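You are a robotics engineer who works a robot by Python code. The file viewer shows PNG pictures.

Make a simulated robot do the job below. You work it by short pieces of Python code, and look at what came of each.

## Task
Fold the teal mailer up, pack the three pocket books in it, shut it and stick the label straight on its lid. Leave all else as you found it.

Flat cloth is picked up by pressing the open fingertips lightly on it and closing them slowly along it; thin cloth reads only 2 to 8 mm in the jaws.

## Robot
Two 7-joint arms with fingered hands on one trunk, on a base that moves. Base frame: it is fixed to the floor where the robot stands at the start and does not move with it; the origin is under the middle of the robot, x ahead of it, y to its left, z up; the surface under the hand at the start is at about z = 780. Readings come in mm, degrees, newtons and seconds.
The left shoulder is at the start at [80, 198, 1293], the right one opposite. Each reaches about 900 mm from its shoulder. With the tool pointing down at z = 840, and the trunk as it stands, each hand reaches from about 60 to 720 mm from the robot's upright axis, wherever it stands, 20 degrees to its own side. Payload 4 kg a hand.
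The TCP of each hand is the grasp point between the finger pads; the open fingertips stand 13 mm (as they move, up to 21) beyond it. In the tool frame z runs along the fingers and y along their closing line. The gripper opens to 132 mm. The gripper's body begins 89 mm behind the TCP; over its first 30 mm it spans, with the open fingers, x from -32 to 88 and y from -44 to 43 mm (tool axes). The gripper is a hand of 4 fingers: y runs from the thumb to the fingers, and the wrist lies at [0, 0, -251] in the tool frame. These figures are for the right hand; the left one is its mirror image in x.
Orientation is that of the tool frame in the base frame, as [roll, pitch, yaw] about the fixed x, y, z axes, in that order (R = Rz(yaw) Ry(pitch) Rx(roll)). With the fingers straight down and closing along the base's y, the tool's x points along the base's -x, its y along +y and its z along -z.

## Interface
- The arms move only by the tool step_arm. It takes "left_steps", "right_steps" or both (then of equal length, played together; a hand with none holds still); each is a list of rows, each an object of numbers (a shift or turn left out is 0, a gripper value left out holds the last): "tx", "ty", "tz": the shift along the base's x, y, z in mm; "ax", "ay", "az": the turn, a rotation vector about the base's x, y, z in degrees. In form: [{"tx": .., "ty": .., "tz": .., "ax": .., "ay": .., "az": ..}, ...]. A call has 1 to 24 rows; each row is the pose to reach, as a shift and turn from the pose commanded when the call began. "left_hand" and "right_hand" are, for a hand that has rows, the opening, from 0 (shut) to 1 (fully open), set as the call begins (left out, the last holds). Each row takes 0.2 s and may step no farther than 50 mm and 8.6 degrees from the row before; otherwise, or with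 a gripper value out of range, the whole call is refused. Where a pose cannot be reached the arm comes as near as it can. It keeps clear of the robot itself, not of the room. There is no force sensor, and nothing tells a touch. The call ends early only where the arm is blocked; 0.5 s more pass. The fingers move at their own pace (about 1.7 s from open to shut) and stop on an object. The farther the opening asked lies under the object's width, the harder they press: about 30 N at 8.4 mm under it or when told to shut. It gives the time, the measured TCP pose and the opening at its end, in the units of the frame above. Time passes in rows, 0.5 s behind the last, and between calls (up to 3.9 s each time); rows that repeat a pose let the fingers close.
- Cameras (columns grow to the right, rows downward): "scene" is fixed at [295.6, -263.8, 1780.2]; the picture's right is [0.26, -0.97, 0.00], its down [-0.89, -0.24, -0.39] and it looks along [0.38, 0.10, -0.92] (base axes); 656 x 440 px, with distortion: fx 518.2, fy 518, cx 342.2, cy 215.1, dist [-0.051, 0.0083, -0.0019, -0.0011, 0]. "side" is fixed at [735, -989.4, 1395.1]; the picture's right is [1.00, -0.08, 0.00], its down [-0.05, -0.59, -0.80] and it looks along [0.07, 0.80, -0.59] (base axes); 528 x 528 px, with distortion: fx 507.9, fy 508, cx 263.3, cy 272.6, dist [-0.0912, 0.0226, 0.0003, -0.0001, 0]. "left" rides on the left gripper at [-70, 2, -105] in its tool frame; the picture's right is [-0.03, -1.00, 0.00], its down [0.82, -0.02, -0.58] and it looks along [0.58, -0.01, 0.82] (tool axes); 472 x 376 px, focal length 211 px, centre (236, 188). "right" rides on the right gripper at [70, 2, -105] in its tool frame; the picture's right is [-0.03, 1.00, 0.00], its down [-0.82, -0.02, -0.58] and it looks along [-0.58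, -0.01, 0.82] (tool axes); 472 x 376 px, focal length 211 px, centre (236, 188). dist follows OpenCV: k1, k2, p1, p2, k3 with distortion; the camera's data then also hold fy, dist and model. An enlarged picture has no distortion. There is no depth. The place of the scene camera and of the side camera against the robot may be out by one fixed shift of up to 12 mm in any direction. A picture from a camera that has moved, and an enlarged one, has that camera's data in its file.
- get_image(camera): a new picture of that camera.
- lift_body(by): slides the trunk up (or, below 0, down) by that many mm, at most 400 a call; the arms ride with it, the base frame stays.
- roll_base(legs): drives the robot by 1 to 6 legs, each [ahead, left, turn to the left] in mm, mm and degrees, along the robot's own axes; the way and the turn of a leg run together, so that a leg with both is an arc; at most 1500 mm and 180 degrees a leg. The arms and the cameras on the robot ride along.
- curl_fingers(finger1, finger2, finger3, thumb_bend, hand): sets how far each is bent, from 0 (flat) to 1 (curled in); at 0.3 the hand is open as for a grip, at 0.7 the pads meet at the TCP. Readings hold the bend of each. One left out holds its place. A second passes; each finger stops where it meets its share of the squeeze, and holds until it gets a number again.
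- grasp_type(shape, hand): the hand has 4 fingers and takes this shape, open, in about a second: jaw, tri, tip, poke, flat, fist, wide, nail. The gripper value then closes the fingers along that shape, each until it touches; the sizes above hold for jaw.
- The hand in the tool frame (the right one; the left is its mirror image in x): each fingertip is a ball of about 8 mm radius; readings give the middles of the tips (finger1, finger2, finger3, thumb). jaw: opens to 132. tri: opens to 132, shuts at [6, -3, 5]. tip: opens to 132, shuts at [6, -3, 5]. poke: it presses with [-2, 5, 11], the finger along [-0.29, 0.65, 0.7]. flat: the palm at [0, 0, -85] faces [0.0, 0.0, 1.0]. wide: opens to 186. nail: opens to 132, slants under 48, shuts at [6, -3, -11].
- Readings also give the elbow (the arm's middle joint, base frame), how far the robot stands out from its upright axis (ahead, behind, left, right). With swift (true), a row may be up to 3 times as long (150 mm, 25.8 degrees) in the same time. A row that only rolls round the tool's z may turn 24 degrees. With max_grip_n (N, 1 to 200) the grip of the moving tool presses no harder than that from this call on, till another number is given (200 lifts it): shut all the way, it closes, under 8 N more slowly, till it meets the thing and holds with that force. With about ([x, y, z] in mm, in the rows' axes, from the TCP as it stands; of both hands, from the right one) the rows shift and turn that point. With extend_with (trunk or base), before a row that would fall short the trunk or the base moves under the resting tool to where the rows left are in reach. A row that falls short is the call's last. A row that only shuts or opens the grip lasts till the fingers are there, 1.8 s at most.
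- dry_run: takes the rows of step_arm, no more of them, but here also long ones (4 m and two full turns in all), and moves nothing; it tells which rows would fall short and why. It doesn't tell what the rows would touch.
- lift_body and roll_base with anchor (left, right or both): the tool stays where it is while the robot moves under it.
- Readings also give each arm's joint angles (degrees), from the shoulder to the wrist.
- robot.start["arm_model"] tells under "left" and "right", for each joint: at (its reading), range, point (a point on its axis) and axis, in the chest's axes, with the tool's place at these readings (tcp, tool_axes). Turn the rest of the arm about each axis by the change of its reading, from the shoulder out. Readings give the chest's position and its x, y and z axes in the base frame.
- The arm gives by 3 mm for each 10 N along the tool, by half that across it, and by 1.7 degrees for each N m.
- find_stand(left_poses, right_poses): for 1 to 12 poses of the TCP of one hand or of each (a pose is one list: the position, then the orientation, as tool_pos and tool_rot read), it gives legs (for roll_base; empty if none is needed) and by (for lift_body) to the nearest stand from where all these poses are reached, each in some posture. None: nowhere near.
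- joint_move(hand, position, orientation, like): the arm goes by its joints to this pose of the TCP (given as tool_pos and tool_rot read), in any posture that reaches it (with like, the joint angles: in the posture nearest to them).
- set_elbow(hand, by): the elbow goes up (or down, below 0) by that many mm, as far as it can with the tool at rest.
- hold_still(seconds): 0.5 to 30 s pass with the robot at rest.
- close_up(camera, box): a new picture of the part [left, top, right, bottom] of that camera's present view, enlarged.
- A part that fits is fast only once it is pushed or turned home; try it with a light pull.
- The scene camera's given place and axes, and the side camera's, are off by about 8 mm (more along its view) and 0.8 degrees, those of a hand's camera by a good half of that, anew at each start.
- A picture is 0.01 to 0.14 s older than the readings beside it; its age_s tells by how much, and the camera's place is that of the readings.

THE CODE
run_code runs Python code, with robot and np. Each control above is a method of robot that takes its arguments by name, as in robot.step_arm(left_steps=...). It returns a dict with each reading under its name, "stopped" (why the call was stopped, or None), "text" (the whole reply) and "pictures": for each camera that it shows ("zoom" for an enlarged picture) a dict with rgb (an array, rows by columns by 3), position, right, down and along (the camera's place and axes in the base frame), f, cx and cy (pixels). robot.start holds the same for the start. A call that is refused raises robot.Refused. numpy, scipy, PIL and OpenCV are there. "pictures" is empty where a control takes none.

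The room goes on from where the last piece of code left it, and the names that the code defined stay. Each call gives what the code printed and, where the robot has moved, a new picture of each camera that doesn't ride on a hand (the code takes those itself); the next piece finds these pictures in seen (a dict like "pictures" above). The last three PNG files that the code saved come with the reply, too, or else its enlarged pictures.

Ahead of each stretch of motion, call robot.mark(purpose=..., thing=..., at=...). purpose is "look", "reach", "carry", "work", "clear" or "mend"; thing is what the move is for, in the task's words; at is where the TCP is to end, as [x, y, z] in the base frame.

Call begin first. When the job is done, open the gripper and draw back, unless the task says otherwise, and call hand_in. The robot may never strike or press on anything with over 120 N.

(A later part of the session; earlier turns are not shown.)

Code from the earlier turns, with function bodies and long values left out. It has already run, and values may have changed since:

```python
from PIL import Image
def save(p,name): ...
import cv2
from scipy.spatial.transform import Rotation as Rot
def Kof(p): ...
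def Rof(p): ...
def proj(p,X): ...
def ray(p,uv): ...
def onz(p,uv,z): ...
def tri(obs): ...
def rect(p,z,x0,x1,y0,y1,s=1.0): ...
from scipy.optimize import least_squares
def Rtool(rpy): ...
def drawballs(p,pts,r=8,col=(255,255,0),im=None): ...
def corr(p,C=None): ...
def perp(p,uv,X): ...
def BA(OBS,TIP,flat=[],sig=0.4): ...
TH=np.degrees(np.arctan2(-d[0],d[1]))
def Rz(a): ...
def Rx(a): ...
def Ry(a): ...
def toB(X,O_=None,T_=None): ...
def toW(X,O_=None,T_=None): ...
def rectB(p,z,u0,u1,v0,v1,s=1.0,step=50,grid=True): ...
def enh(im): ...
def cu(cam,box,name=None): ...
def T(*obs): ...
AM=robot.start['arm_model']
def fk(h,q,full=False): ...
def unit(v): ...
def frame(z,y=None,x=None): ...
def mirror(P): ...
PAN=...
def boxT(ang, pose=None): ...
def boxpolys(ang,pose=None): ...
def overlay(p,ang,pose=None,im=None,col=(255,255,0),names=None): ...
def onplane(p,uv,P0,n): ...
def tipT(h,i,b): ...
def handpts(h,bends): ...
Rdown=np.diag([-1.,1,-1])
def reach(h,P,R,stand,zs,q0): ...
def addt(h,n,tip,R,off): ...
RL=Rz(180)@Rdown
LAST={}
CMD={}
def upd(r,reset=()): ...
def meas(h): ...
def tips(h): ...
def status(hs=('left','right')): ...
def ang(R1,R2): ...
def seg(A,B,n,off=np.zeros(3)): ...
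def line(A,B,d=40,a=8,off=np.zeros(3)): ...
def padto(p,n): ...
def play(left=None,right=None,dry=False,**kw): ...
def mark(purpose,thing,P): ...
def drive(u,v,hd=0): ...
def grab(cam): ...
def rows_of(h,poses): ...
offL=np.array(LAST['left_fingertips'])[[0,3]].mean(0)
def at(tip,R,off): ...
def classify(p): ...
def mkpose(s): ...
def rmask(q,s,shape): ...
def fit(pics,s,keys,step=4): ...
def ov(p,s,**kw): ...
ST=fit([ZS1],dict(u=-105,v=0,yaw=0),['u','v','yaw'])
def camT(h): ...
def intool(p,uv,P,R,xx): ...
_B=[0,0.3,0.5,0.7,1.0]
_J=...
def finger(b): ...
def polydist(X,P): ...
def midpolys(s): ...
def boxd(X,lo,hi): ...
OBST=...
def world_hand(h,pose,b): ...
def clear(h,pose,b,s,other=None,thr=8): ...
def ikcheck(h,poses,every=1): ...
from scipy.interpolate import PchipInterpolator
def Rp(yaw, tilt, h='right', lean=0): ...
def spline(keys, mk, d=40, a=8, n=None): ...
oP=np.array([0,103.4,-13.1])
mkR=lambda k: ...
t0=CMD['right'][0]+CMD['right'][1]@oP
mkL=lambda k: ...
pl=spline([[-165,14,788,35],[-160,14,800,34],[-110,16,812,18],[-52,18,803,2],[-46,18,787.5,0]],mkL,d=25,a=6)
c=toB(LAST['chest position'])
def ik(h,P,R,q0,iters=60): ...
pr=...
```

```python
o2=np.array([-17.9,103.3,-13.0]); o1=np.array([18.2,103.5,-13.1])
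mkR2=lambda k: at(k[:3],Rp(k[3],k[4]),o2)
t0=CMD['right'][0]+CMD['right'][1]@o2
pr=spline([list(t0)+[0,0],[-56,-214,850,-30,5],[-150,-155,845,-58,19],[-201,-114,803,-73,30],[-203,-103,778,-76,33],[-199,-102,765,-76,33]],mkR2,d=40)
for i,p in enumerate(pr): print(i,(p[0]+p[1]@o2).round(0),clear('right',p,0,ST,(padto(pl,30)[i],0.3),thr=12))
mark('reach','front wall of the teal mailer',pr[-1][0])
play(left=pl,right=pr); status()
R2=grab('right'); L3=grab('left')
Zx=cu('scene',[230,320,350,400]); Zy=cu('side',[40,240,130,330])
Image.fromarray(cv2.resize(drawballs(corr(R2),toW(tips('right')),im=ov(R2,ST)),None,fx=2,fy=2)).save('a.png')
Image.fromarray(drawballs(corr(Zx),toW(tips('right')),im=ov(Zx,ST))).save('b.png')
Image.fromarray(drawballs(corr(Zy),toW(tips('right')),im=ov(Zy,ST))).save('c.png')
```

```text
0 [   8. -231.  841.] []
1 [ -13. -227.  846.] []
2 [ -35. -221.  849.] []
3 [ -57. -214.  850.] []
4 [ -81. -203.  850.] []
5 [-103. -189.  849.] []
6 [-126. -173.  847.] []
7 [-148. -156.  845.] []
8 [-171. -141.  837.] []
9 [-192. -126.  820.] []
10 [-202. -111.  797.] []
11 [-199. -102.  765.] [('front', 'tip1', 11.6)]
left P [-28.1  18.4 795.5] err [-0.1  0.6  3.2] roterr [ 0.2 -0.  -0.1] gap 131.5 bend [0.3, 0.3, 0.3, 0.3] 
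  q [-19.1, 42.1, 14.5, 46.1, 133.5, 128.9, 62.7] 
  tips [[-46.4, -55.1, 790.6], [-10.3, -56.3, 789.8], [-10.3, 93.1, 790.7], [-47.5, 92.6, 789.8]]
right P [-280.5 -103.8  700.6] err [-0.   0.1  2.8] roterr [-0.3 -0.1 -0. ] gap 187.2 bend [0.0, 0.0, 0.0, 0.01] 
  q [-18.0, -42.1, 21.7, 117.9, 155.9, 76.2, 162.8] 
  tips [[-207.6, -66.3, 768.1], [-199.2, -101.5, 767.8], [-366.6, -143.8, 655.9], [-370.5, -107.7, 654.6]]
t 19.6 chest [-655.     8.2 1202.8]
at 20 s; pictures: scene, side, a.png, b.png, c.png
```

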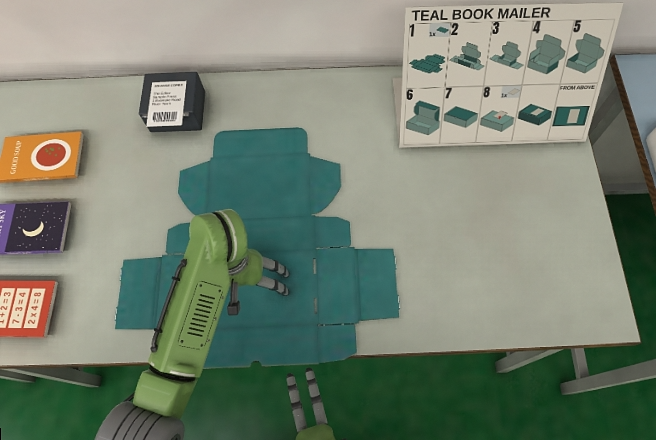

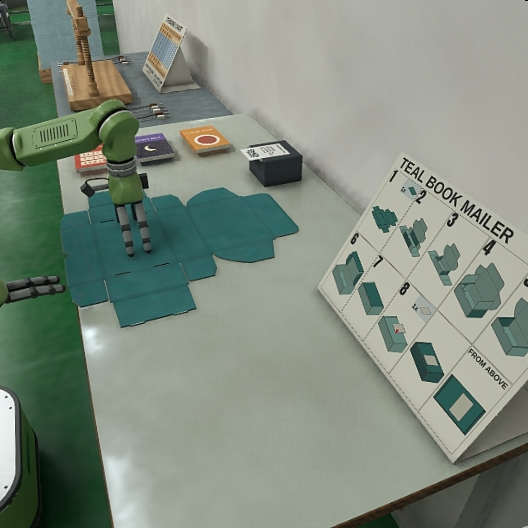

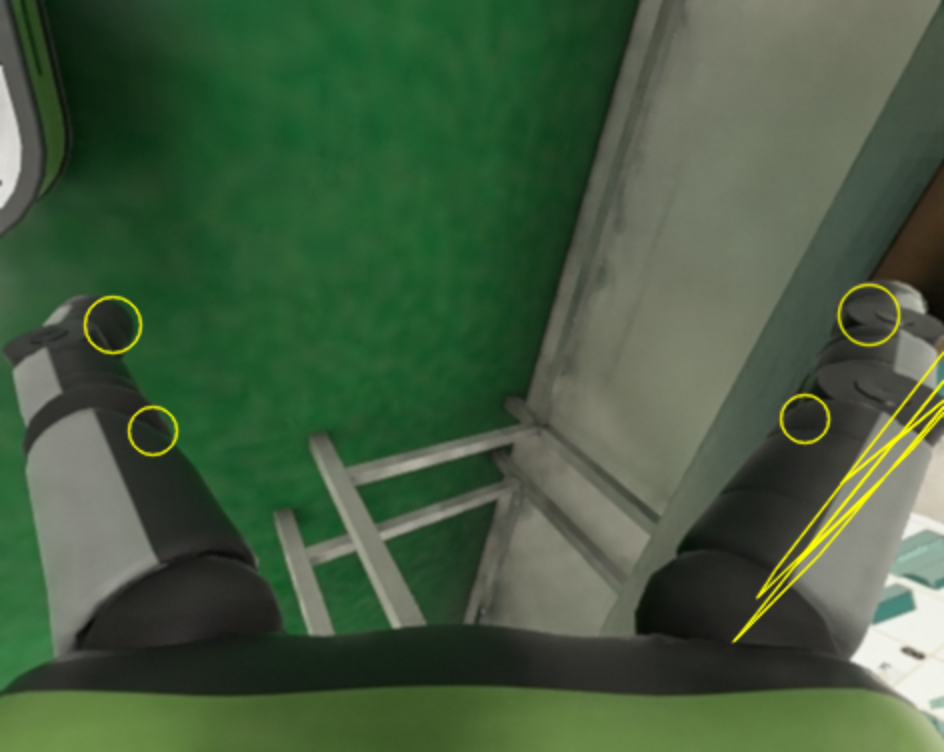

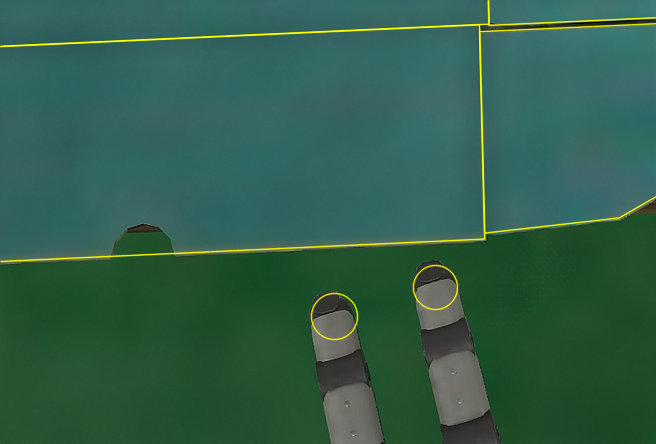

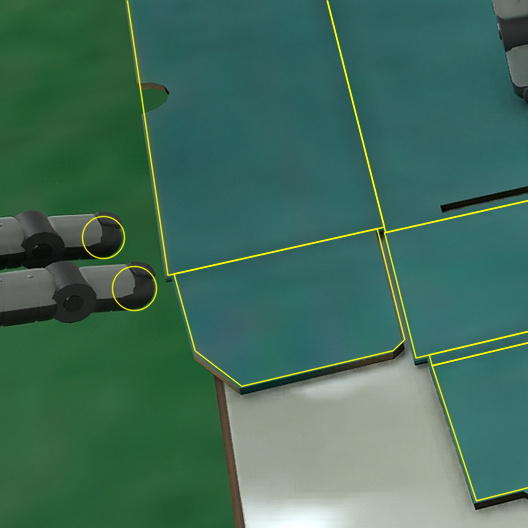

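```python
CMD['right']=meas('right')
def ppt(s,n,u,v,off=-11.0,**angs):
    t=dict(s); t.update(angs); R,tt=boxT(t,mkpose(t))[n]; return R@np.array([u,v,off])+tt
RF=Rp(-76,33)
pts=[[-190,-102,767],[-183.8,-102,767.5],[-183.5,-102,777],[-183,-102,787],[-179,-102,796]]
for th,r in[(32,62),(45,60),(58,58),(71,58),(84,58),(96,58),(108,58),(116,58),(120,58)]:
    pts.append(list(ppt(ST,'front',-78-r,-101,front=th)))
pr=[at(p,RF,o2) for p in pts]
print(np.array(pts).round(0).tolist())
print(clear('right',pr[-1],0,dict(ST,front=120),(CMD['left'],0.3),thr=15)); print(clear('left',CMD['left'],0.3,dict(ST,front=120),thr=15))
mark('work','front wall of the teal mailer',pr[-1][0])
play(right=pr); status()
Zx=cu('scene',[130,230,380,400]); Zy=cu('side',[40,160,220,340])
s=dict(ST,front=120)
Image.fromarray(ov(Zx,s)).save('a.png'); Image.fromarray(ov(Zy,s)).save('b.png')
```

```text
[[-190.0, -102.0, 767.0], [-184.0, -102.0, 768.0], [-184.0, -102.0, 777.0], [-183.0, -102.0, 787.0], [-179.0, -102.0, 796.0], [-170.0, -102.0, 807.0], [-162.0, -102.0, 818.0], [-152.0, -102.0, 826.0], [-141.0, -102.0, 834.0], [-129.0, -102.0, 840.0], [-117.0, -101.0, 842.0], [-104.0, -101.0, 842.0], [-96.0, -101.0, 840.0], [-92.0, -101.0, 839.0]]
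[('front', 'tip1', 0.1), ('feR', 'tip1', 10.4)]
[('table', 'tip0', -0.7), ('base', 'tip0', -3.7)]
left P [-28.3  16.2 797.1] err [-0.3 -1.6  4.8] roterr [-0.1  0.  -0. ] gap 130.8 bend [0.3, 0.29, 0.3, 0.3] 
  q [-19.1, 42.1, 14.6, 46.1, 133.6, 129.0, 62.8] 
  tips [[-46.8, -56.8, 791.3], [-10.7, -58.4, 793.0], [-10.5, 91.0, 791.9], [-47.9, 88.2, 790.7]]
right P [-175.4 -103.2  770.7] err [-1.7 -0.1 -0.9] roterr [ 0.4 -0.3 -0. ] gap 185.1 bend [0.01, 0.05, 0.0, 0.01] 
  q [-10.9, -26.3, 32.1, 108.4, 152.5, 96.8, 147.7] 
  tips [[-104.4, -67.7, 835.6], [-96.5, -102.4, 831.2], [-261.3, -142.6, 725.2], [-265.2, -106.5, 724.3]]
t 22.9 chest [-655.1    8.1 1202.8]
at 23 s; pictures: scene, side, a.png, b.png
```

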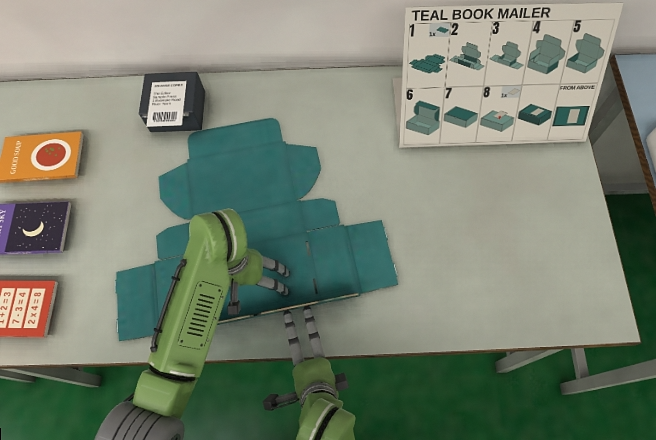

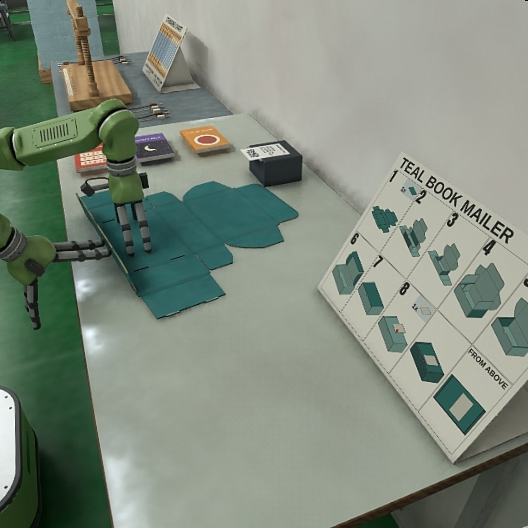

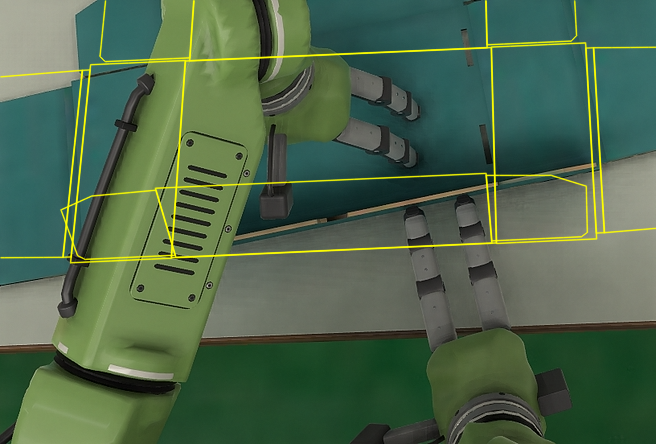

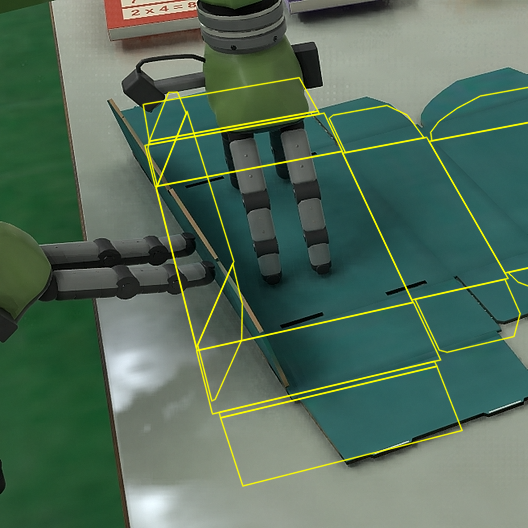

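```python
ZS1=cu('scene',[100,100,410,370]); ZD1=cu('side',[60,150,310,340])
s=fit([ZS1,ZD1],dict(u=-15,v=0,yaw=10,front=80),['u','v','yaw','front']); 
s=fit([ZS1,ZD1],s,['u','v','yaw','front','tilt','dz','feR','feL']); print(s)
ST=s
Image.fromarray(ov(ZS1,s)).save('a.png'); Image.fromarray(ov(ZD1,s)).save('b.png'); print(LAST['right_fingertips'],LAST['left_fingertips'])
Zy=cu('side',[70,210,160,300],'c.png')
```

```text
{'u': -14.52, 'v': 4.5, 'yaw': 9.8, 'front': 79.49, 'tilt': -0.0, 'dz': 0.54, 'feR': 1.52, 'feL': 1.61}
[[17.6, 100.4, -11.4], [-18.0, 97.5, -8.3], [-17.8, -102.5, -13.2], [18.2, -99.0, -9.6]] [[-18.5, 73.0, 5.9], [17.6, 74.6, 4.2], [17.7, -74.8, 5.1], [-19.7, -72.0, 6.3]]
at 23 s; pictures: a.png, b.png, c.png
```

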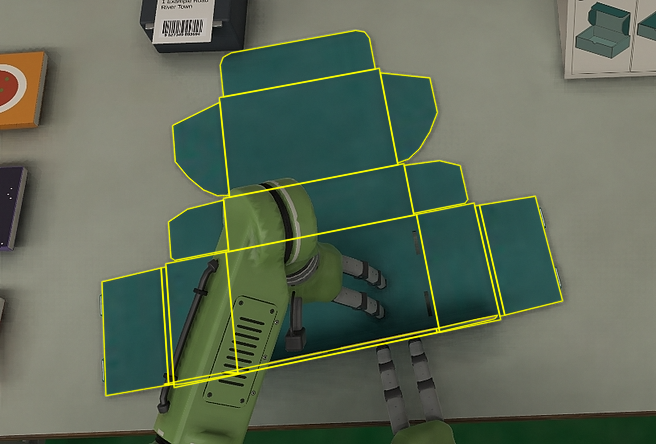

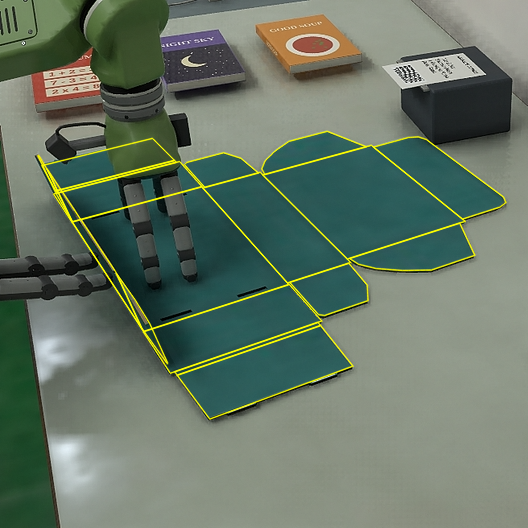

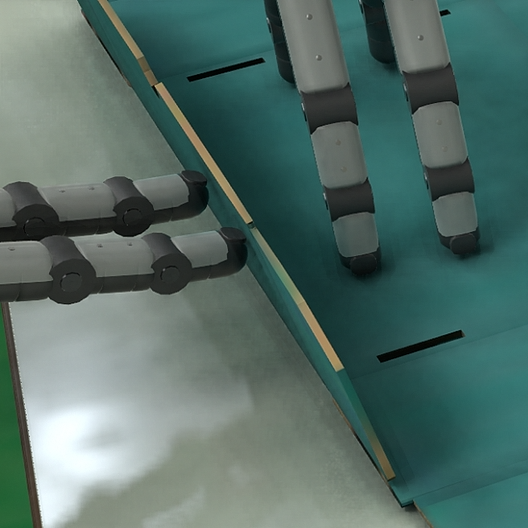

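```python
def bpt(s,u,v,h): 
    R,t=mkpose(s); return R@np.array([u,v,h])+t
ST=dict(u=-14.5,v=4.5,yaw=9.8,front=79.5)
oP=np.array([0,103.4,-13.1])
RF=Rp(-78,33)
a0=CMD['right'][0]+CMD['right'][1]@oP
pr=[at(ppt(ST,'front',-78-r,v,front=th),Rp(y,33),oP) for th,r,v,y in[(95,57,-86,-76),(70,56,-78,-76),(50,57,-62,-77),(38,60,-46,-78),(34,60,-38,-78)]]
print([ (p[0]+p[1]@oP).round(0) for p in pr],a0)
oC=np.array([0,0,5.])
RLh=Rz(9.8)@RL
c0=CMD['left'][0]+CMD['left'][1]@oC; c1=bpt(ST,16,10,8)
pl=[CMD['left'],CMD['left'],at(c0+[0,0,11],Rz(1)@RL,oC),at((c0+c1)/2*[1,1,0]+[0,0,802],Rz(5)@RL,oC),at(c1*[1,1,0]+[0,0,798],RLh,oC),at(c1*[1,1,0]+[0,0,788],RLh,oC),at(c1*[1,1,0]+[0,0,779.5],RLh,oC)]
ikcheck('right',pr,2); ikcheck('left',pl,3)
print(clear('right',at(ppt(ST,'front',-78-58,-38,front=135),RF,oP),0,dict(ST,front=135),(pl[-1],0.3),thr=25)); print(clear('left',pl[-1],0.3,dict(ST,front=135),thr=15))
mark('mend','teal mailer',pl[-1][0])
play(left=pl,right=pr); status(); print(LAST['right_fingertips'],LAST['left_fingertips'])
def look(s,keys,bs=[100,100,410,370],bd=[55,140,315,350],show=True):
    global ZS1,ZD1
    ZS1=cu('scene',bs); ZD1=cu('side',bd)
    if keys: s=fit([ZS1,ZD1],s,keys); print({k:v for k,v in s.items()})
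    if show: Image.fromarray(ov(ZS1,s)).save('a.png'); Image.fromarray(ov(ZD1,s)).save('b.png')
    return s
ST=look(dict(ST,front=50),['u','v','yaw','front'])
```

```text
[array([-83., -95., 841.]), array([-107.,  -91.,  832.]), array([-125.,  -78.,  820.]), array([-137.,  -63.,  811.]), array([-140.,  -56.,  807.])] [-96.55 -83.84 838.87]
  0 [ -9. -13.  15. 117. 151. 103. 143.] 0.0 0.0 elbow [-576. -189.  872.]
  2 [-15. -18.   7. 124. 149.  97. 152.] 0.0 0.0 elbow [-620. -201.  871.]
  4 [-22. -18.   5. 125. 146.  95. 161.] 0.0 0.0 elbow [-628. -210.  872.]
  0 [-19.  43.  13.  46. 134. 128.  63.] 0.0 0.0 elbow [-317.  117. 1015.]
  3 [-18.  49.   8.  45. 135. 128.  68.] 0.0 0.0 elbow [-304.  115. 1031.]
  6 [-18.  56.  -0.  39. 141. 117.  79.] 0.0 0.0 elbow [-292.  113. 1044.]
[('table', 'f2_0', 23.1), ('front', 'tip1', -0.5), ('other:f0_0', 'tip1', -1.2)]
[('table', 'tip0', -8.5), ('base', 'tip0', -7.5), ('front', 'f0_0', 12.4)]
left P [  0.3  15.3 794.3] err [ 0.8 -1.8  9.8] roterr [-0.1 -0.2 -0.1] gap 130.8 bend [0.3, 0.3, 0.3, 0.3] 
  q [-18.3, 54.9, 3.8, 37.1, 140.5, 117.6, 78.6] 
  tips [[-4.3, -60.6, 790.5], [30.3, -54.7, 789.7], [5.5, 92.4, 789.3], [-29.9, 85.4, 789.5]]
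right P [-218.6  -72.6  740.5] err [-0.8 -0.3  0.4] roterr [-0.1 -0.   0.1] gap 187.2 bend [0.0, 0.01, 0.0, 0.01] 
  q [-21.2, -31.0, 27.7, 111.5, 148.3, 90.1, 162.1] 
  tips [[-144.9, -38.0, 807.4], [-136.1, -74.5, 805.6], [-306.0, -109.6, 695.8], [-308.7, -73.3, 694.6]]
t 24.8 chest [-657.3    9.6 1204. ]
[[18.3, 103.0, -12.9], [-19.2, 102.8, -10.8], [-17.8, -102.5, -13.2], [18.2, -99.0, -9.6]] [[-17.3, 74.0, 3.9], [17.8, 74.0, 4.8], [18.0, -75.1, 4.9], [-18.0, -74.2, 4.6]]
{'u': -14.6, 'v': 4.34, 'yaw': 9.9, 'front': 41.07}
at 25 s; pictures: scene, side, a.png, b.png
```

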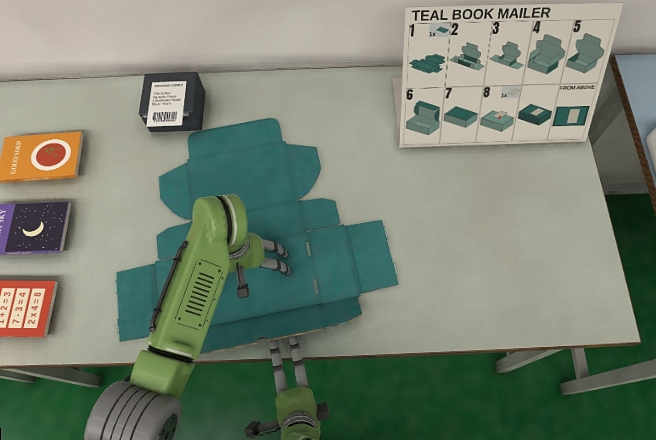

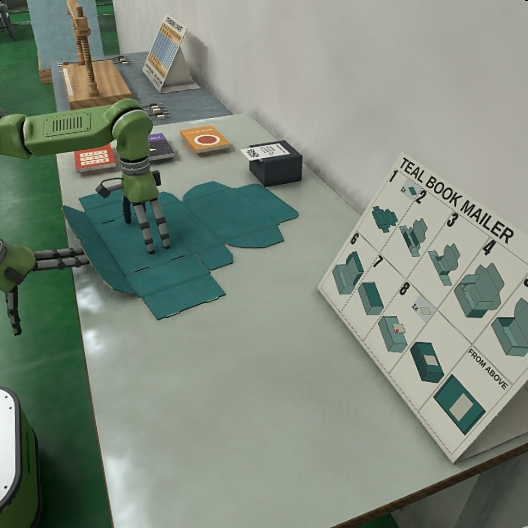

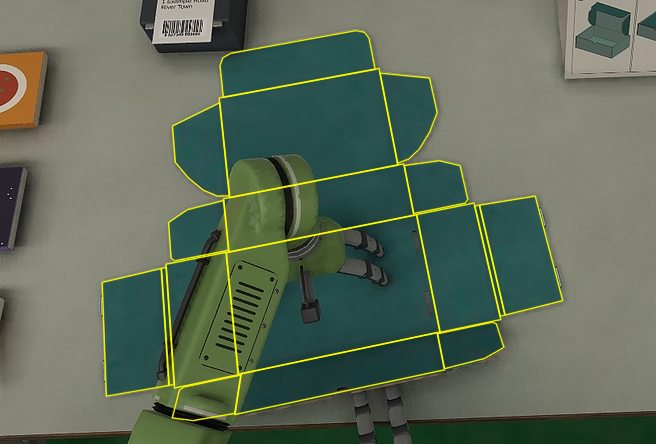

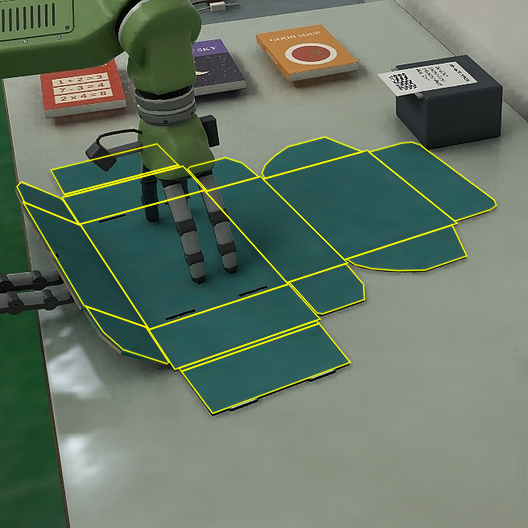

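```python
Zy=cu('side',[50,220,138,308]); Image.fromarray(drawballs(corr(Zy),toW(tips('right')))).save('a.png')
R2=grab('right'); L3=grab('left')
Image.fromarray(cv2.resize(np.hstack([ov(R2,ST),ov(L3,ST)]),None,fx=1.6,fy=1.6)).save('b.png')
Zx=cu('right',[372,120,472,220],'c.png')
t=dict(ST); R_,t_=boxT(t,mkpose(t))['front']; print((tips('right')-t_)@R_)
```

```text
[[-137.45  -19.31  -19.46]
 [-134.46  -56.74  -19.25]
 [-193.05  -62.12 -215.96]
 [-189.62  -25.96 -214.53]]
at 25 s; pictures: a.png, b.png, c.png
```

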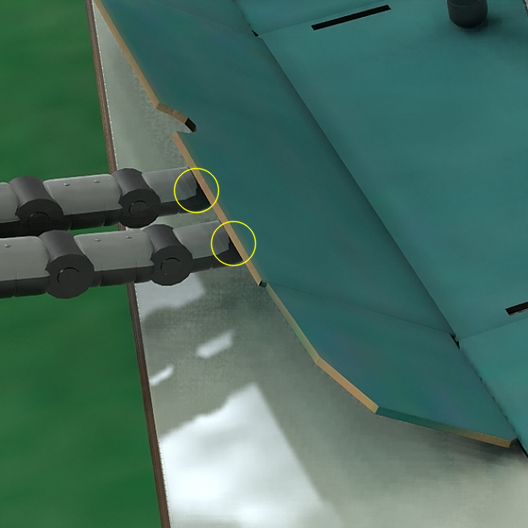

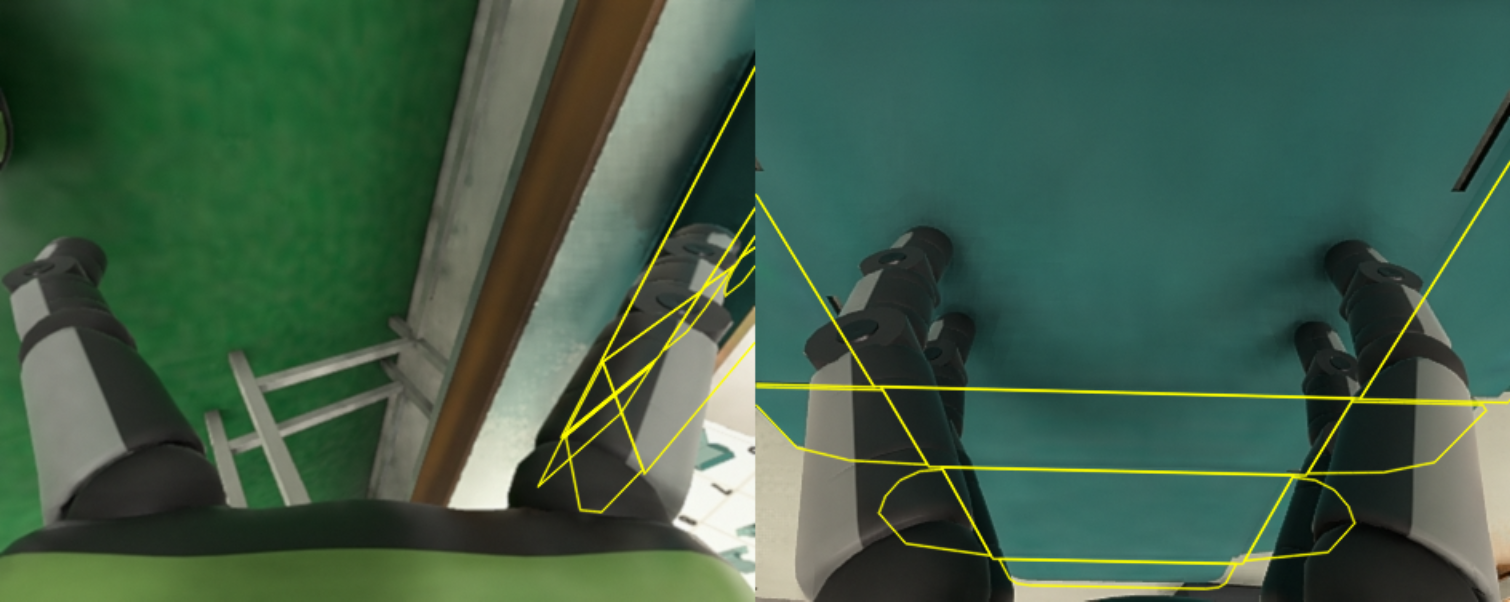

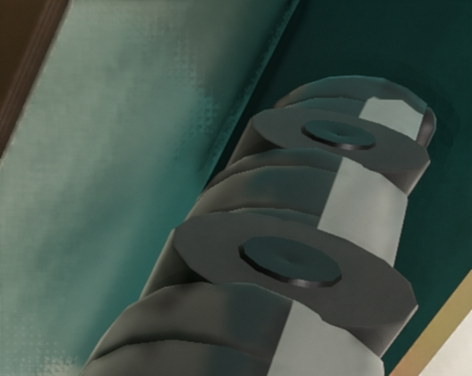

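```python
ST=dict(u=-14.6,v=4.3,yaw=9.9,front=41)
pr=[at(ppt(ST,'front',-78-r,v,off=-12,front=th),Rp(y,tl),oP) for th,r,v,y,tl in[(44,60,-34,-79,32),(57,60,-30,-80,29),(70,60,-28,-80,26),(83,60,-28,-80,22),(96,60,-28,-80,18),(109,60,-28,-80,14),(121,60,-28,-80,10),(130,60,-28,-80,7),(135,60,-28,-80,6)]]
ikcheck('right',pr,2)
print(clear('right',pr[-1],0,dict(ST,front=135),(CMD['left'],0.3),thr=15))
mark('work','front wall of the teal mailer',pr[-1][0])
play(right=pr); status(); print(LAST['right_fingertips'])
s=look(dict(ST,front=128),['u','v','yaw','front'])
Zy=cu('side',[70,190,170,290]); Image.fromarray(ov(Zy,s)).save('c.png')
```

```text
0 [-23. -17.   7. 124. 143.  99. 160.] 0.0 0.0 elbow [-618. -204.  872.]
  2 [-23.  -8.   8. 123. 134. 120. 150.] 0.0 0.0 elbow [-567. -183.  870.]
  4 [-21.  -9.  29. 104. 125. 137. 138.] 0.0 0.0 elbow [-515. -164.  894.]
  6 [-19. -15.  63.  69. 128. 135. 138.] 0.0 0.0 elbow [-481. -154.  955.]
  8 [-19. -11.  67.  57. 128. 136. 137.] 0.0 0.0 elbow [-459. -148.  976.]
[('front', 'tip1', 1.0), ('other:cam', 'f0_1', -15.0)]
left P [  0.5  15.7 794.2] err [ 1.  -1.4  9.7] roterr [ 0.  -0.2 -0.1] gap 130.8 bend [0.3, 0.3, 0.3, 0.31] 
  q [-18.3, 55.2, 3.3, 36.7, 140.9, 116.7, 79.1] 
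  tips [[-4.1, -60.2, 790.2], [30.8, -55.2, 789.7], [5.9, 91.3, 789.9], [-29.7, 85.8, 789.5]]
right P [-154.3  -49.4  809.5] err [-1.2 -0.9 -0.6] roterr [-0.1  0.1 -0.1] gap 187.4 bend [0.0, 0.0, 0.0, 0.01] 
  q [-19.0, -4.7, 50.7, 71.7, 120.2, 146.3, 129.8] 
  tips [[-56.4, -14.6, 832.2], [-49.3, -49.1, 834.1], [-253.0, -84.7, 812.1], [-255.4, -48.5, 808.8]]
t 27.1 chest [-655.6    8.6 1207.8]
[[17.5, 104.2, -12.1], [-17.7, 105.4, -13.8], [-17.8, -102.5, -13.2], [18.2, -99.0, -9.6]]
{'u': -14.61, 'v': 4.33, 'yaw': 9.9, 'front': 130.2}
at 27 s; pictures: scene, side, a.png, b.png, c.png
```

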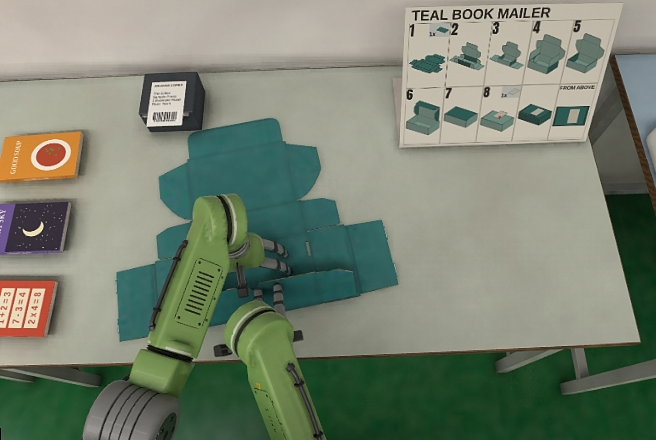

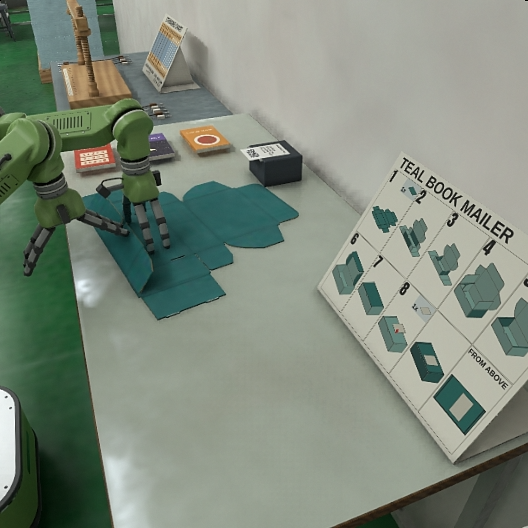

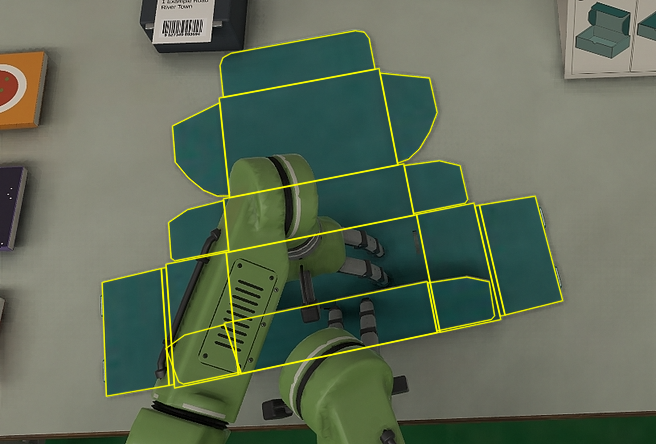

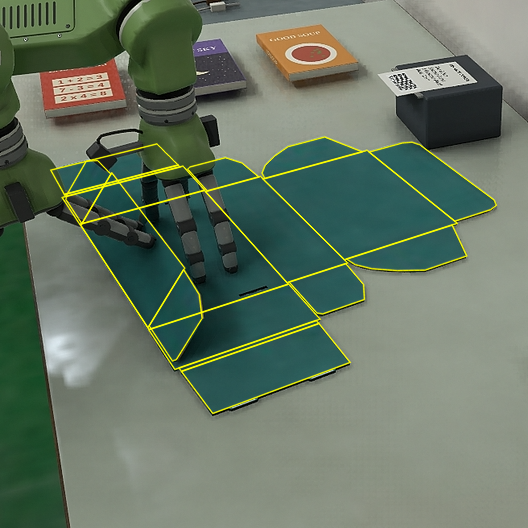

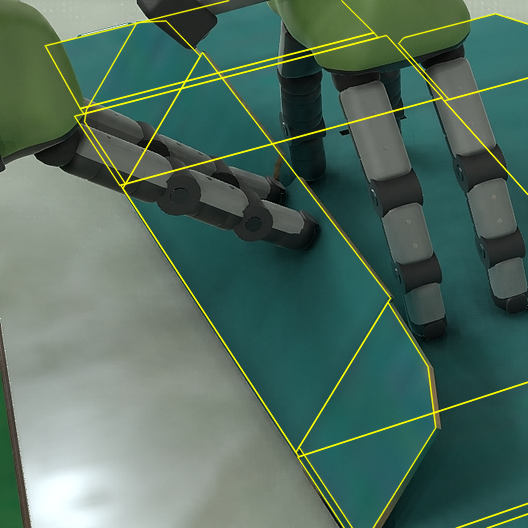

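```python
ST=dict(u=-14.6,v=4.3,yaw=9.9,front=90)
def mkB(h,off,s=None):
    def f(k):
        ss=ST if s is None else s; y=ss.get('yaw',0)
        return at(bpt(ss,*k[:3]),Rz(y)@Rp(k[3],k[4],h,k[5] if len(k)>5 else 0),off)
    return f
def toBox(X,s=None):
    R,t=mkpose(ST if s is None else s); return (np.asarray(X)-t)@R
k0=list(toBox(CMD['right'][0]+CMD['right'][1]@oP))+[-90,6]; print(k0)
pr=spline([k0,[-62,-34,62,-89,6],[-98,-50,60,-84,6],[-120,-100,52,-72,5],[-120,-158,46,-60,4]],mkB('right',oP),d=30)
mark('reach','right front ear of the teal mailer',pr[-1][0])
play(right=pr); status(('right',))
s=look(dict(ST,front=90),['front'])
Zy=cu('side',[70,190,190,310]); Image.fromarray(ov(Zy,s)).save('c.png')
```

```text
[np.float64(-44.05887450304572), np.float64(-28.0), np.float64(50.91168824543138), -90, 6]
right P [-184.3 -239.2  806.1] err [-0.2 -1.7 -2.6] roterr [0.3 0.1 0.3] gap 186.7 bend [0.01, 0.0, 0.0, 0.01] 
  q [9.3, -20.5, 69.2, 65.2, 125.7, 145.0, 74.0] 
  tips [[-118.1, -159.1, 826.6], [-93.5, -187.4, 826.3], [-251.7, -319.4, 811.8], [-272.0, -289.5, 808.7]]
t 29.3 chest [-655.3    8.1 1208. ]
{'u': -14.6, 'v': 4.3, 'yaw': 9.9, 'front': 66.44}
at 29 s; pictures: scene, side, a.png, b.png, c.png
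```

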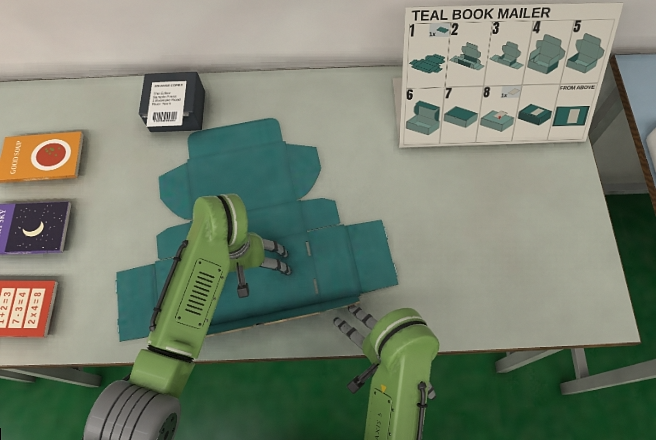

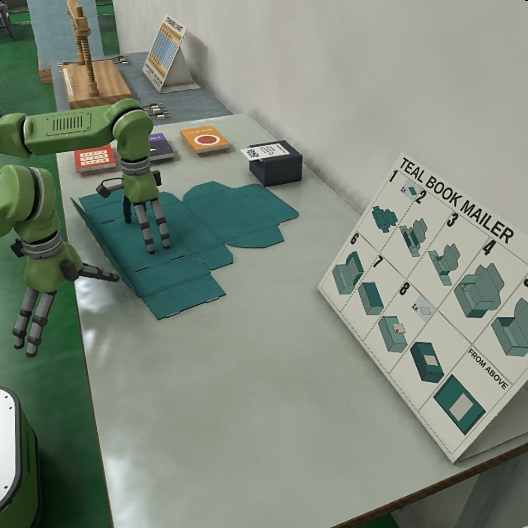

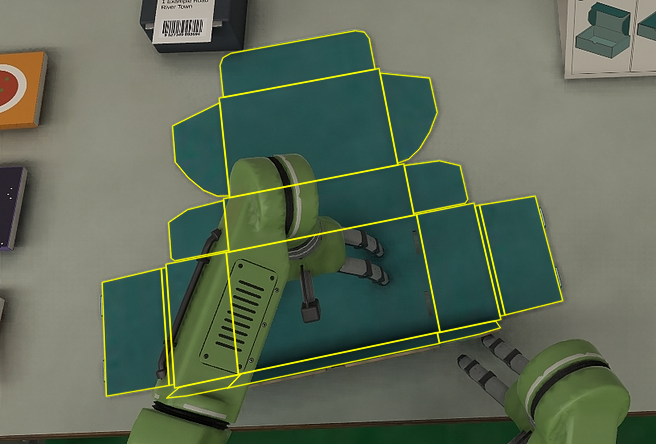

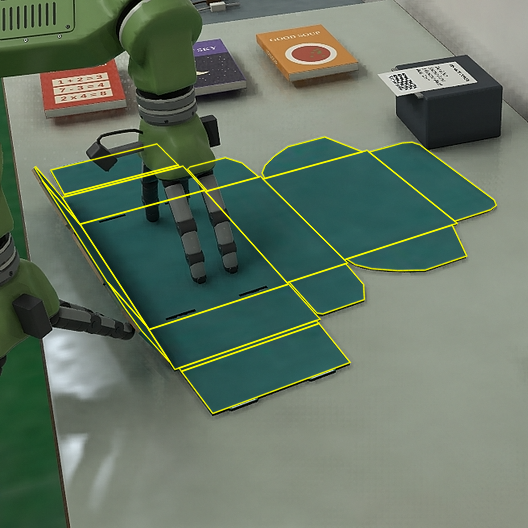

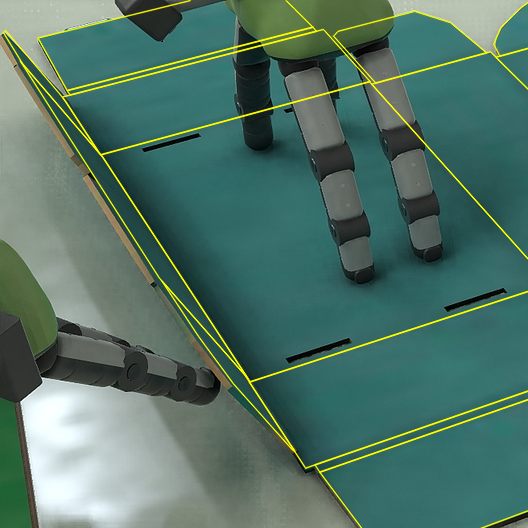

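```python
Zy=cu('side',[95,255,165,325],'a.png'); Zx=cu('scene',[310,280,400,340],'b.png'); Zw=cu('right',[332,90,472,260],'c.png')
print(LAST['right_fingertips'], toBox(tips('right')))
for p,uvs in[(Zy,None)]:
    for th in(60,63,66):
        s=dict(ST,front=th); print(th,proj(corr(Zy),toW(ppt(s,'front',-152,-118.6,0))),proj(corr(Zx),toW(ppt(s,'front',-152,-118.6,0))),proj(corr(Zx),toW(ppt(s,'feR',-134.3,-190.5,0))), clear('right',meas('right'),0,s,thr=6))
```

```text
[[18.6, 103.5, -13.0], [-18.9, 104.0, -12.9], [-17.8, -102.5, -13.2], [18.2, -99.0, -9.6]] [[-130.04 -143.18   43.56]
 [-110.69 -175.31   43.3 ]
 [-289.19 -278.14   28.84]
 [-304.11 -245.15   25.69]]
60 [54.02  7.5 ] [ 94.43 255.32] [365.4  176.84] [('feR', 'tip1', -3.5)]
63 [65.53 -2.21] [ 91.5  240.46] [363.3  165.78] [('feR', 'tip1', -0.6)]
66 [ 77.5  -11.44] [ 88.52 225.39] [361.12 154.58] [('feR', 'tip1', 2.2)]
at 29 s; pictures: a.png, b.png, c.png
```

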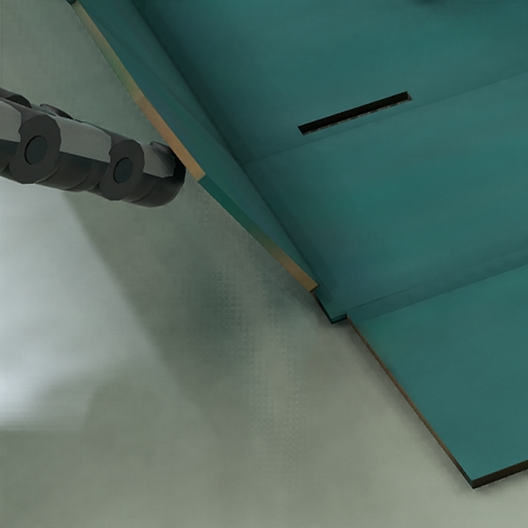

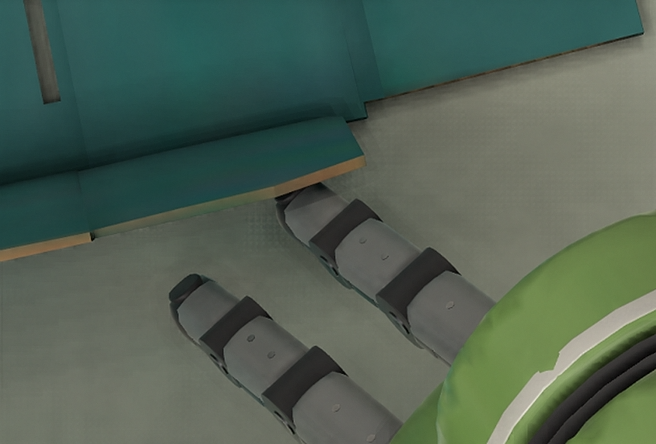

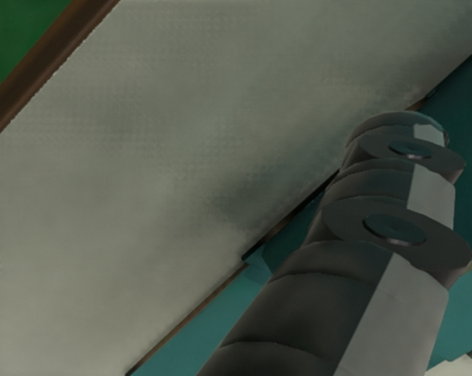

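```python
ST=dict(u=-14.6,v=4.3,yaw=9.9,front=64.5)
mkLc=lambda k: at(k[:3],Rz(k[3])@Ry(-k[4])@RL,oC)
c0=CMD['left'][0]+CMD['left'][1]@oC
c1=bpt(ST,-52,9,11)
pl=[at([c0[0],c0[1],793],Rz(9.9)@RL,oC)]+spline([[c0[0],c0[1],793,9.9,0],[(c0[0]+c1[0])/2,(c0[1]+c1[1])/2,795,9.9,0],[c1[0],c1[1],794.5,9.9,0],[-120,6,794,3.5,0],[-160,8,794,0,0],[-174,8,794,0,0]],mkLc,d=18)+[mkLc([-173,8,788,0,0])]
CMD['right']=meas('right'); t0=CMD['right'][0]+CMD['right'][1]@oP
pr=spline([list(t0)+[-50,4],[-128,-205,850,-45,3],[-90,-225,880,-30,1],[0,-222,872,-8,0],[51,-212,840,0,0]],mkR,d=30,a=6,n=len(pl))
print(len(pl),len(pr))
for i,(a,b) in enumerate(zip(pl,pr)):
    c=a[0]+a[1]@oC; yw=np.degrees(np.arctan2(a[1][1,0],a[1][0,0])); s=dict(ST)
    if c[0]<c1[0]-4:
        o=c-Rz(yw)@np.array([-56,9,0]); s.update(u=o[0],v=o[1],yaw=yw)
    print(i,c.round(0),(b[0]+b[1]@oP).round(0),clear('right',b,0,s,(a,0.3),thr=12))
ikcheck('left',pl,4); ikcheck('right',pr,4)
_=play(left=pl,right=pr,dry=True)
```

```text
12 12
0 [ -0.  17. 793.] [-122. -191.  838.] []
1 [-18.  14. 794.] [-127. -208.  853.] []
2 [-35.  10. 795.] [-117. -217.  867.] []
3 [-52.   6. 795.] [-102. -223.  877.] []
4 [-69.   4. 794.] [ -85. -225.  880.] []
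5 [-87.   5. 794.] [ -66. -225.  879.] []
6 [-104.    5.  794.] [ -47. -224.  878.] []
7 [-122.    6.  794.] [ -27. -223.  876.] []
8 [-139.    7.  794.] [  -7. -222.  873.] []
9 [-156.    8.  794.] [  14. -220.  867.] []
10 [-174.    8.  794.] [  33. -217.  855.] []
11 [-173.    8.  788.] [  51. -212.  840.] []
  0 [-18.  56.   0.  41. 140. 119.  78.] 0.0 0.0 elbow [-292.  113. 1050.]
  4 [-22.  26.  40.  37. 134. 129.  75.] 0.0 0.0 elbow [-353.  117. 1019.]
  8 [-24.   2.  67.  35. 133. 130.  68.] 0.0 0.0 elbow [-417.  133. 1013.]
  11 [-26.  -8.  72.  40. 131. 132.  68.] 0.0 0.0 elbow [-446.  142. 1001.]
  0 [ 12. -27.  79.  60. 126. 144.  70.] 0.0 0.0 elbow [-498. -207.  985.]
  4 [ 16.  -3.  81.  34. 123. 145.  45.] 0.0 0.0 elbow [-421. -235. 1039.]
  8 [ 14.  34.  43.  28. 131. 133.  36.] 0.0 0.0 elbow [-319. -252. 1066.]
  11 [ 11.  78. -12.  19. 148. 102.  47.] 2.9 0.8 elbow [-250. -255. 1140.]
right hand would fall short: row 12 (row 12: the arm is stretched; short by 5.0 mm and 0.0 degrees; the last pose is in reach with the trunk moved by -50.0 mm; with extend_with the robot looks for a place from which the rows are in reach)
left fingertips at the last pose, as now bent (base frame): [[386.0, -129.0, 790.0], [421.0, -119.0, 790.0], [377.0, 23.0, 791.0], [341.0, 12.0, 791.0]]
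right fingertips at the last pose, as now bent (base frame): [[643.0, -199.0, 841.0], [677.0, -188.0, 841.0], [738.0, -386.0, 842.0], [703.0, -392.0, 839.0]]
at 29 s; pictures: scene, side
```

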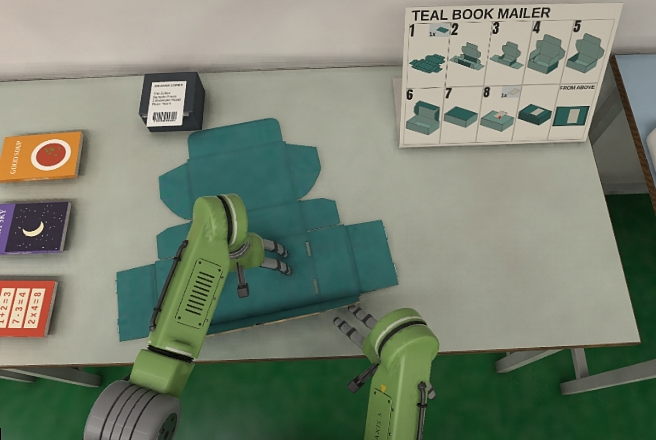

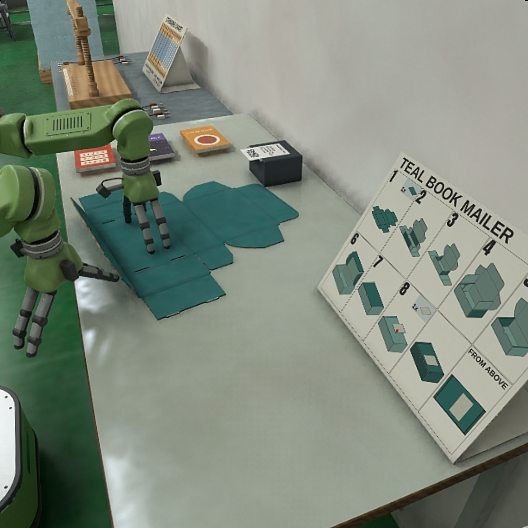

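```python
mkR=lambda k: at(k[:3],Rp(k[3],k[4],'right',k[5]),oP)
pr=spline([list(t0)+[-50,4,0],[-128,-205,850,-45,3,0],[-90,-225,880,-30,1,-2],[0,-222,872,-8,0,-8],[46,-212,840,0,0,-12]],mkR,d=30,a=6,n=len(pl))
ikcheck('right',pr,4)
mark('carry','teal mailer',pl[-1][0])
play(left=pl,right=pr); status()
ST=look(dict(u=-118,v=0,yaw=0,front=64.5),['u','v','yaw','front'],bs=[100,140,410,410],bd=[25,150,285,360])
```

```text
0 [ 12. -26.  79.  60. 126. 144.  70.] 0.0 0.0 elbow [-498. -207.  985.]
  4 [ 16.  -6.  80.  39. 124. 143.  46.] 0.0 0.0 elbow [-428. -232. 1030.]
  8 [ 14.  23.  50.  37. 134. 129.  40.] 0.0 0.0 elbow [-346. -247. 1039.]
  11 [ 12.  51.   0.  55. 144. 115.  40.] 0.0 0.0 elbow [-300. -250. 1024.]
left P [-174.2    7.3  796.2] err [-1.2 -0.7  3.2] roterr [0.  0.  0.4] gap 131.7 bend [0.3, 0.3, 0.3, 0.3] 
  q [-26.4, 3.5, 42.1, 69.8, 114.3, 154.5, 51.0] 
  tips [[-191.0, -66.8, 792.3], [-155.4, -66.9, 791.7], [-157.2, 80.7, 789.7], [-192.0, 80.9, 791.6]]
right P [  51.7 -314.1  827.3] err [3.  1.3 0.1] roterr [ 0.   0.2 -0.2] gap 186.7 bend [0.01, 0.0, 0.0, 0.01] 
  q [12.2, 40.6, 29.9, 28.9, 148.6, 106.2, 44.5] 
  tips [[31.2, -210.5, 836.2], [68.0, -210.1, 843.8], [66.0, -416.6, 843.9], [31.5, -413.0, 833.0]]
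t 32.4 chest [-653.9    8.4 1210. ]
{'u': -119.9, 'v': -2.36, 'yaw': 0.09, 'front': 58.43}
at 32 s; pictures: scene, side, a.png, b.png
```

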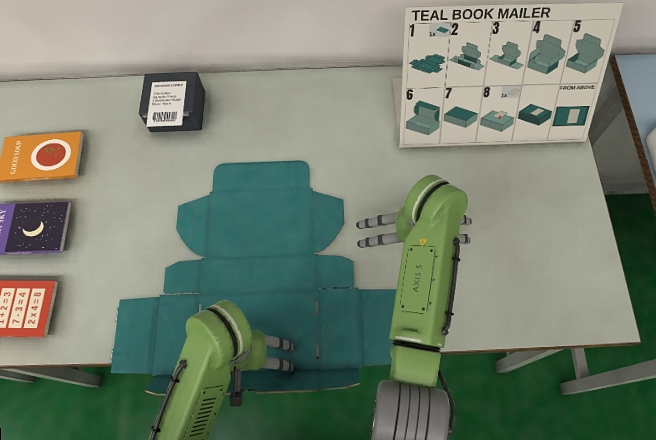

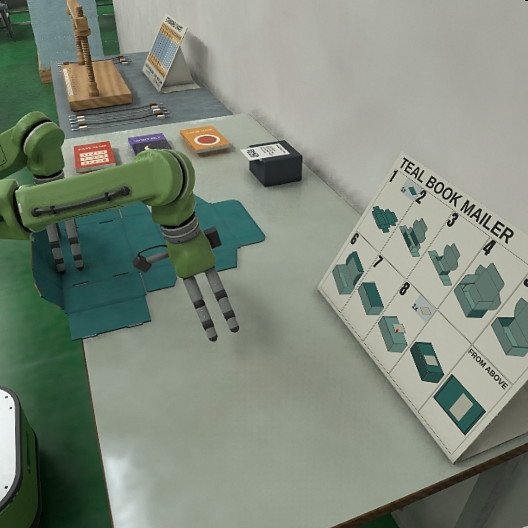

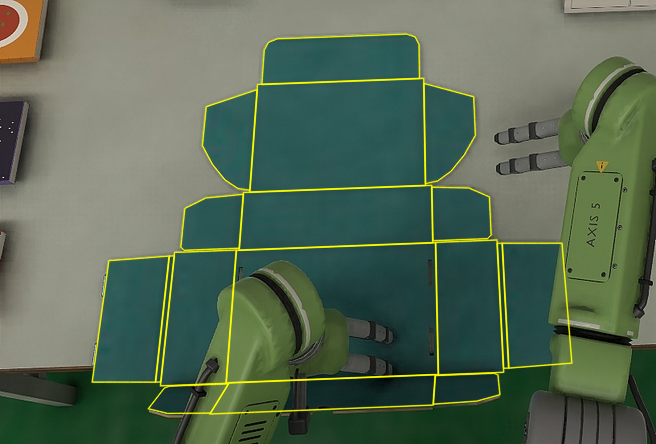

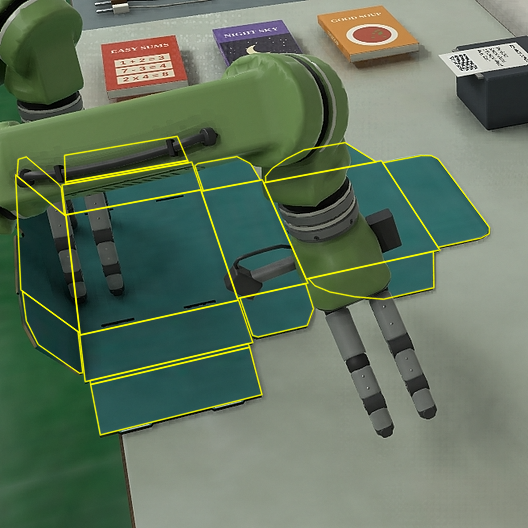

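```python
Za1=cu('scene',[270,360,370,410]); Zb1=cu('side',[20,260,100,340])
upd(robot.hold_still(seconds=6))
Za2=cu('scene',[270,360,370,410]); Zb2=cu('side',[20,260,100,340])
Image.fromarray(np.vstack([ov(Za1,ST,names=['front','feR']),Za2['rgb']])).save('a.png')
Image.fromarray(np.hstack([ov(Zb1,ST,names=['front','feR']),Zb2['rgb']])).save('b.png')
Image.fromarray(np.clip(np.abs(Za1['rgb'].astype(int)-Za2['rgb'])*4,0,255).astype(np.uint8)).save('c.png')
```

```text
at 38 s; pictures: scene, side, a.png, b.png, c.png
```

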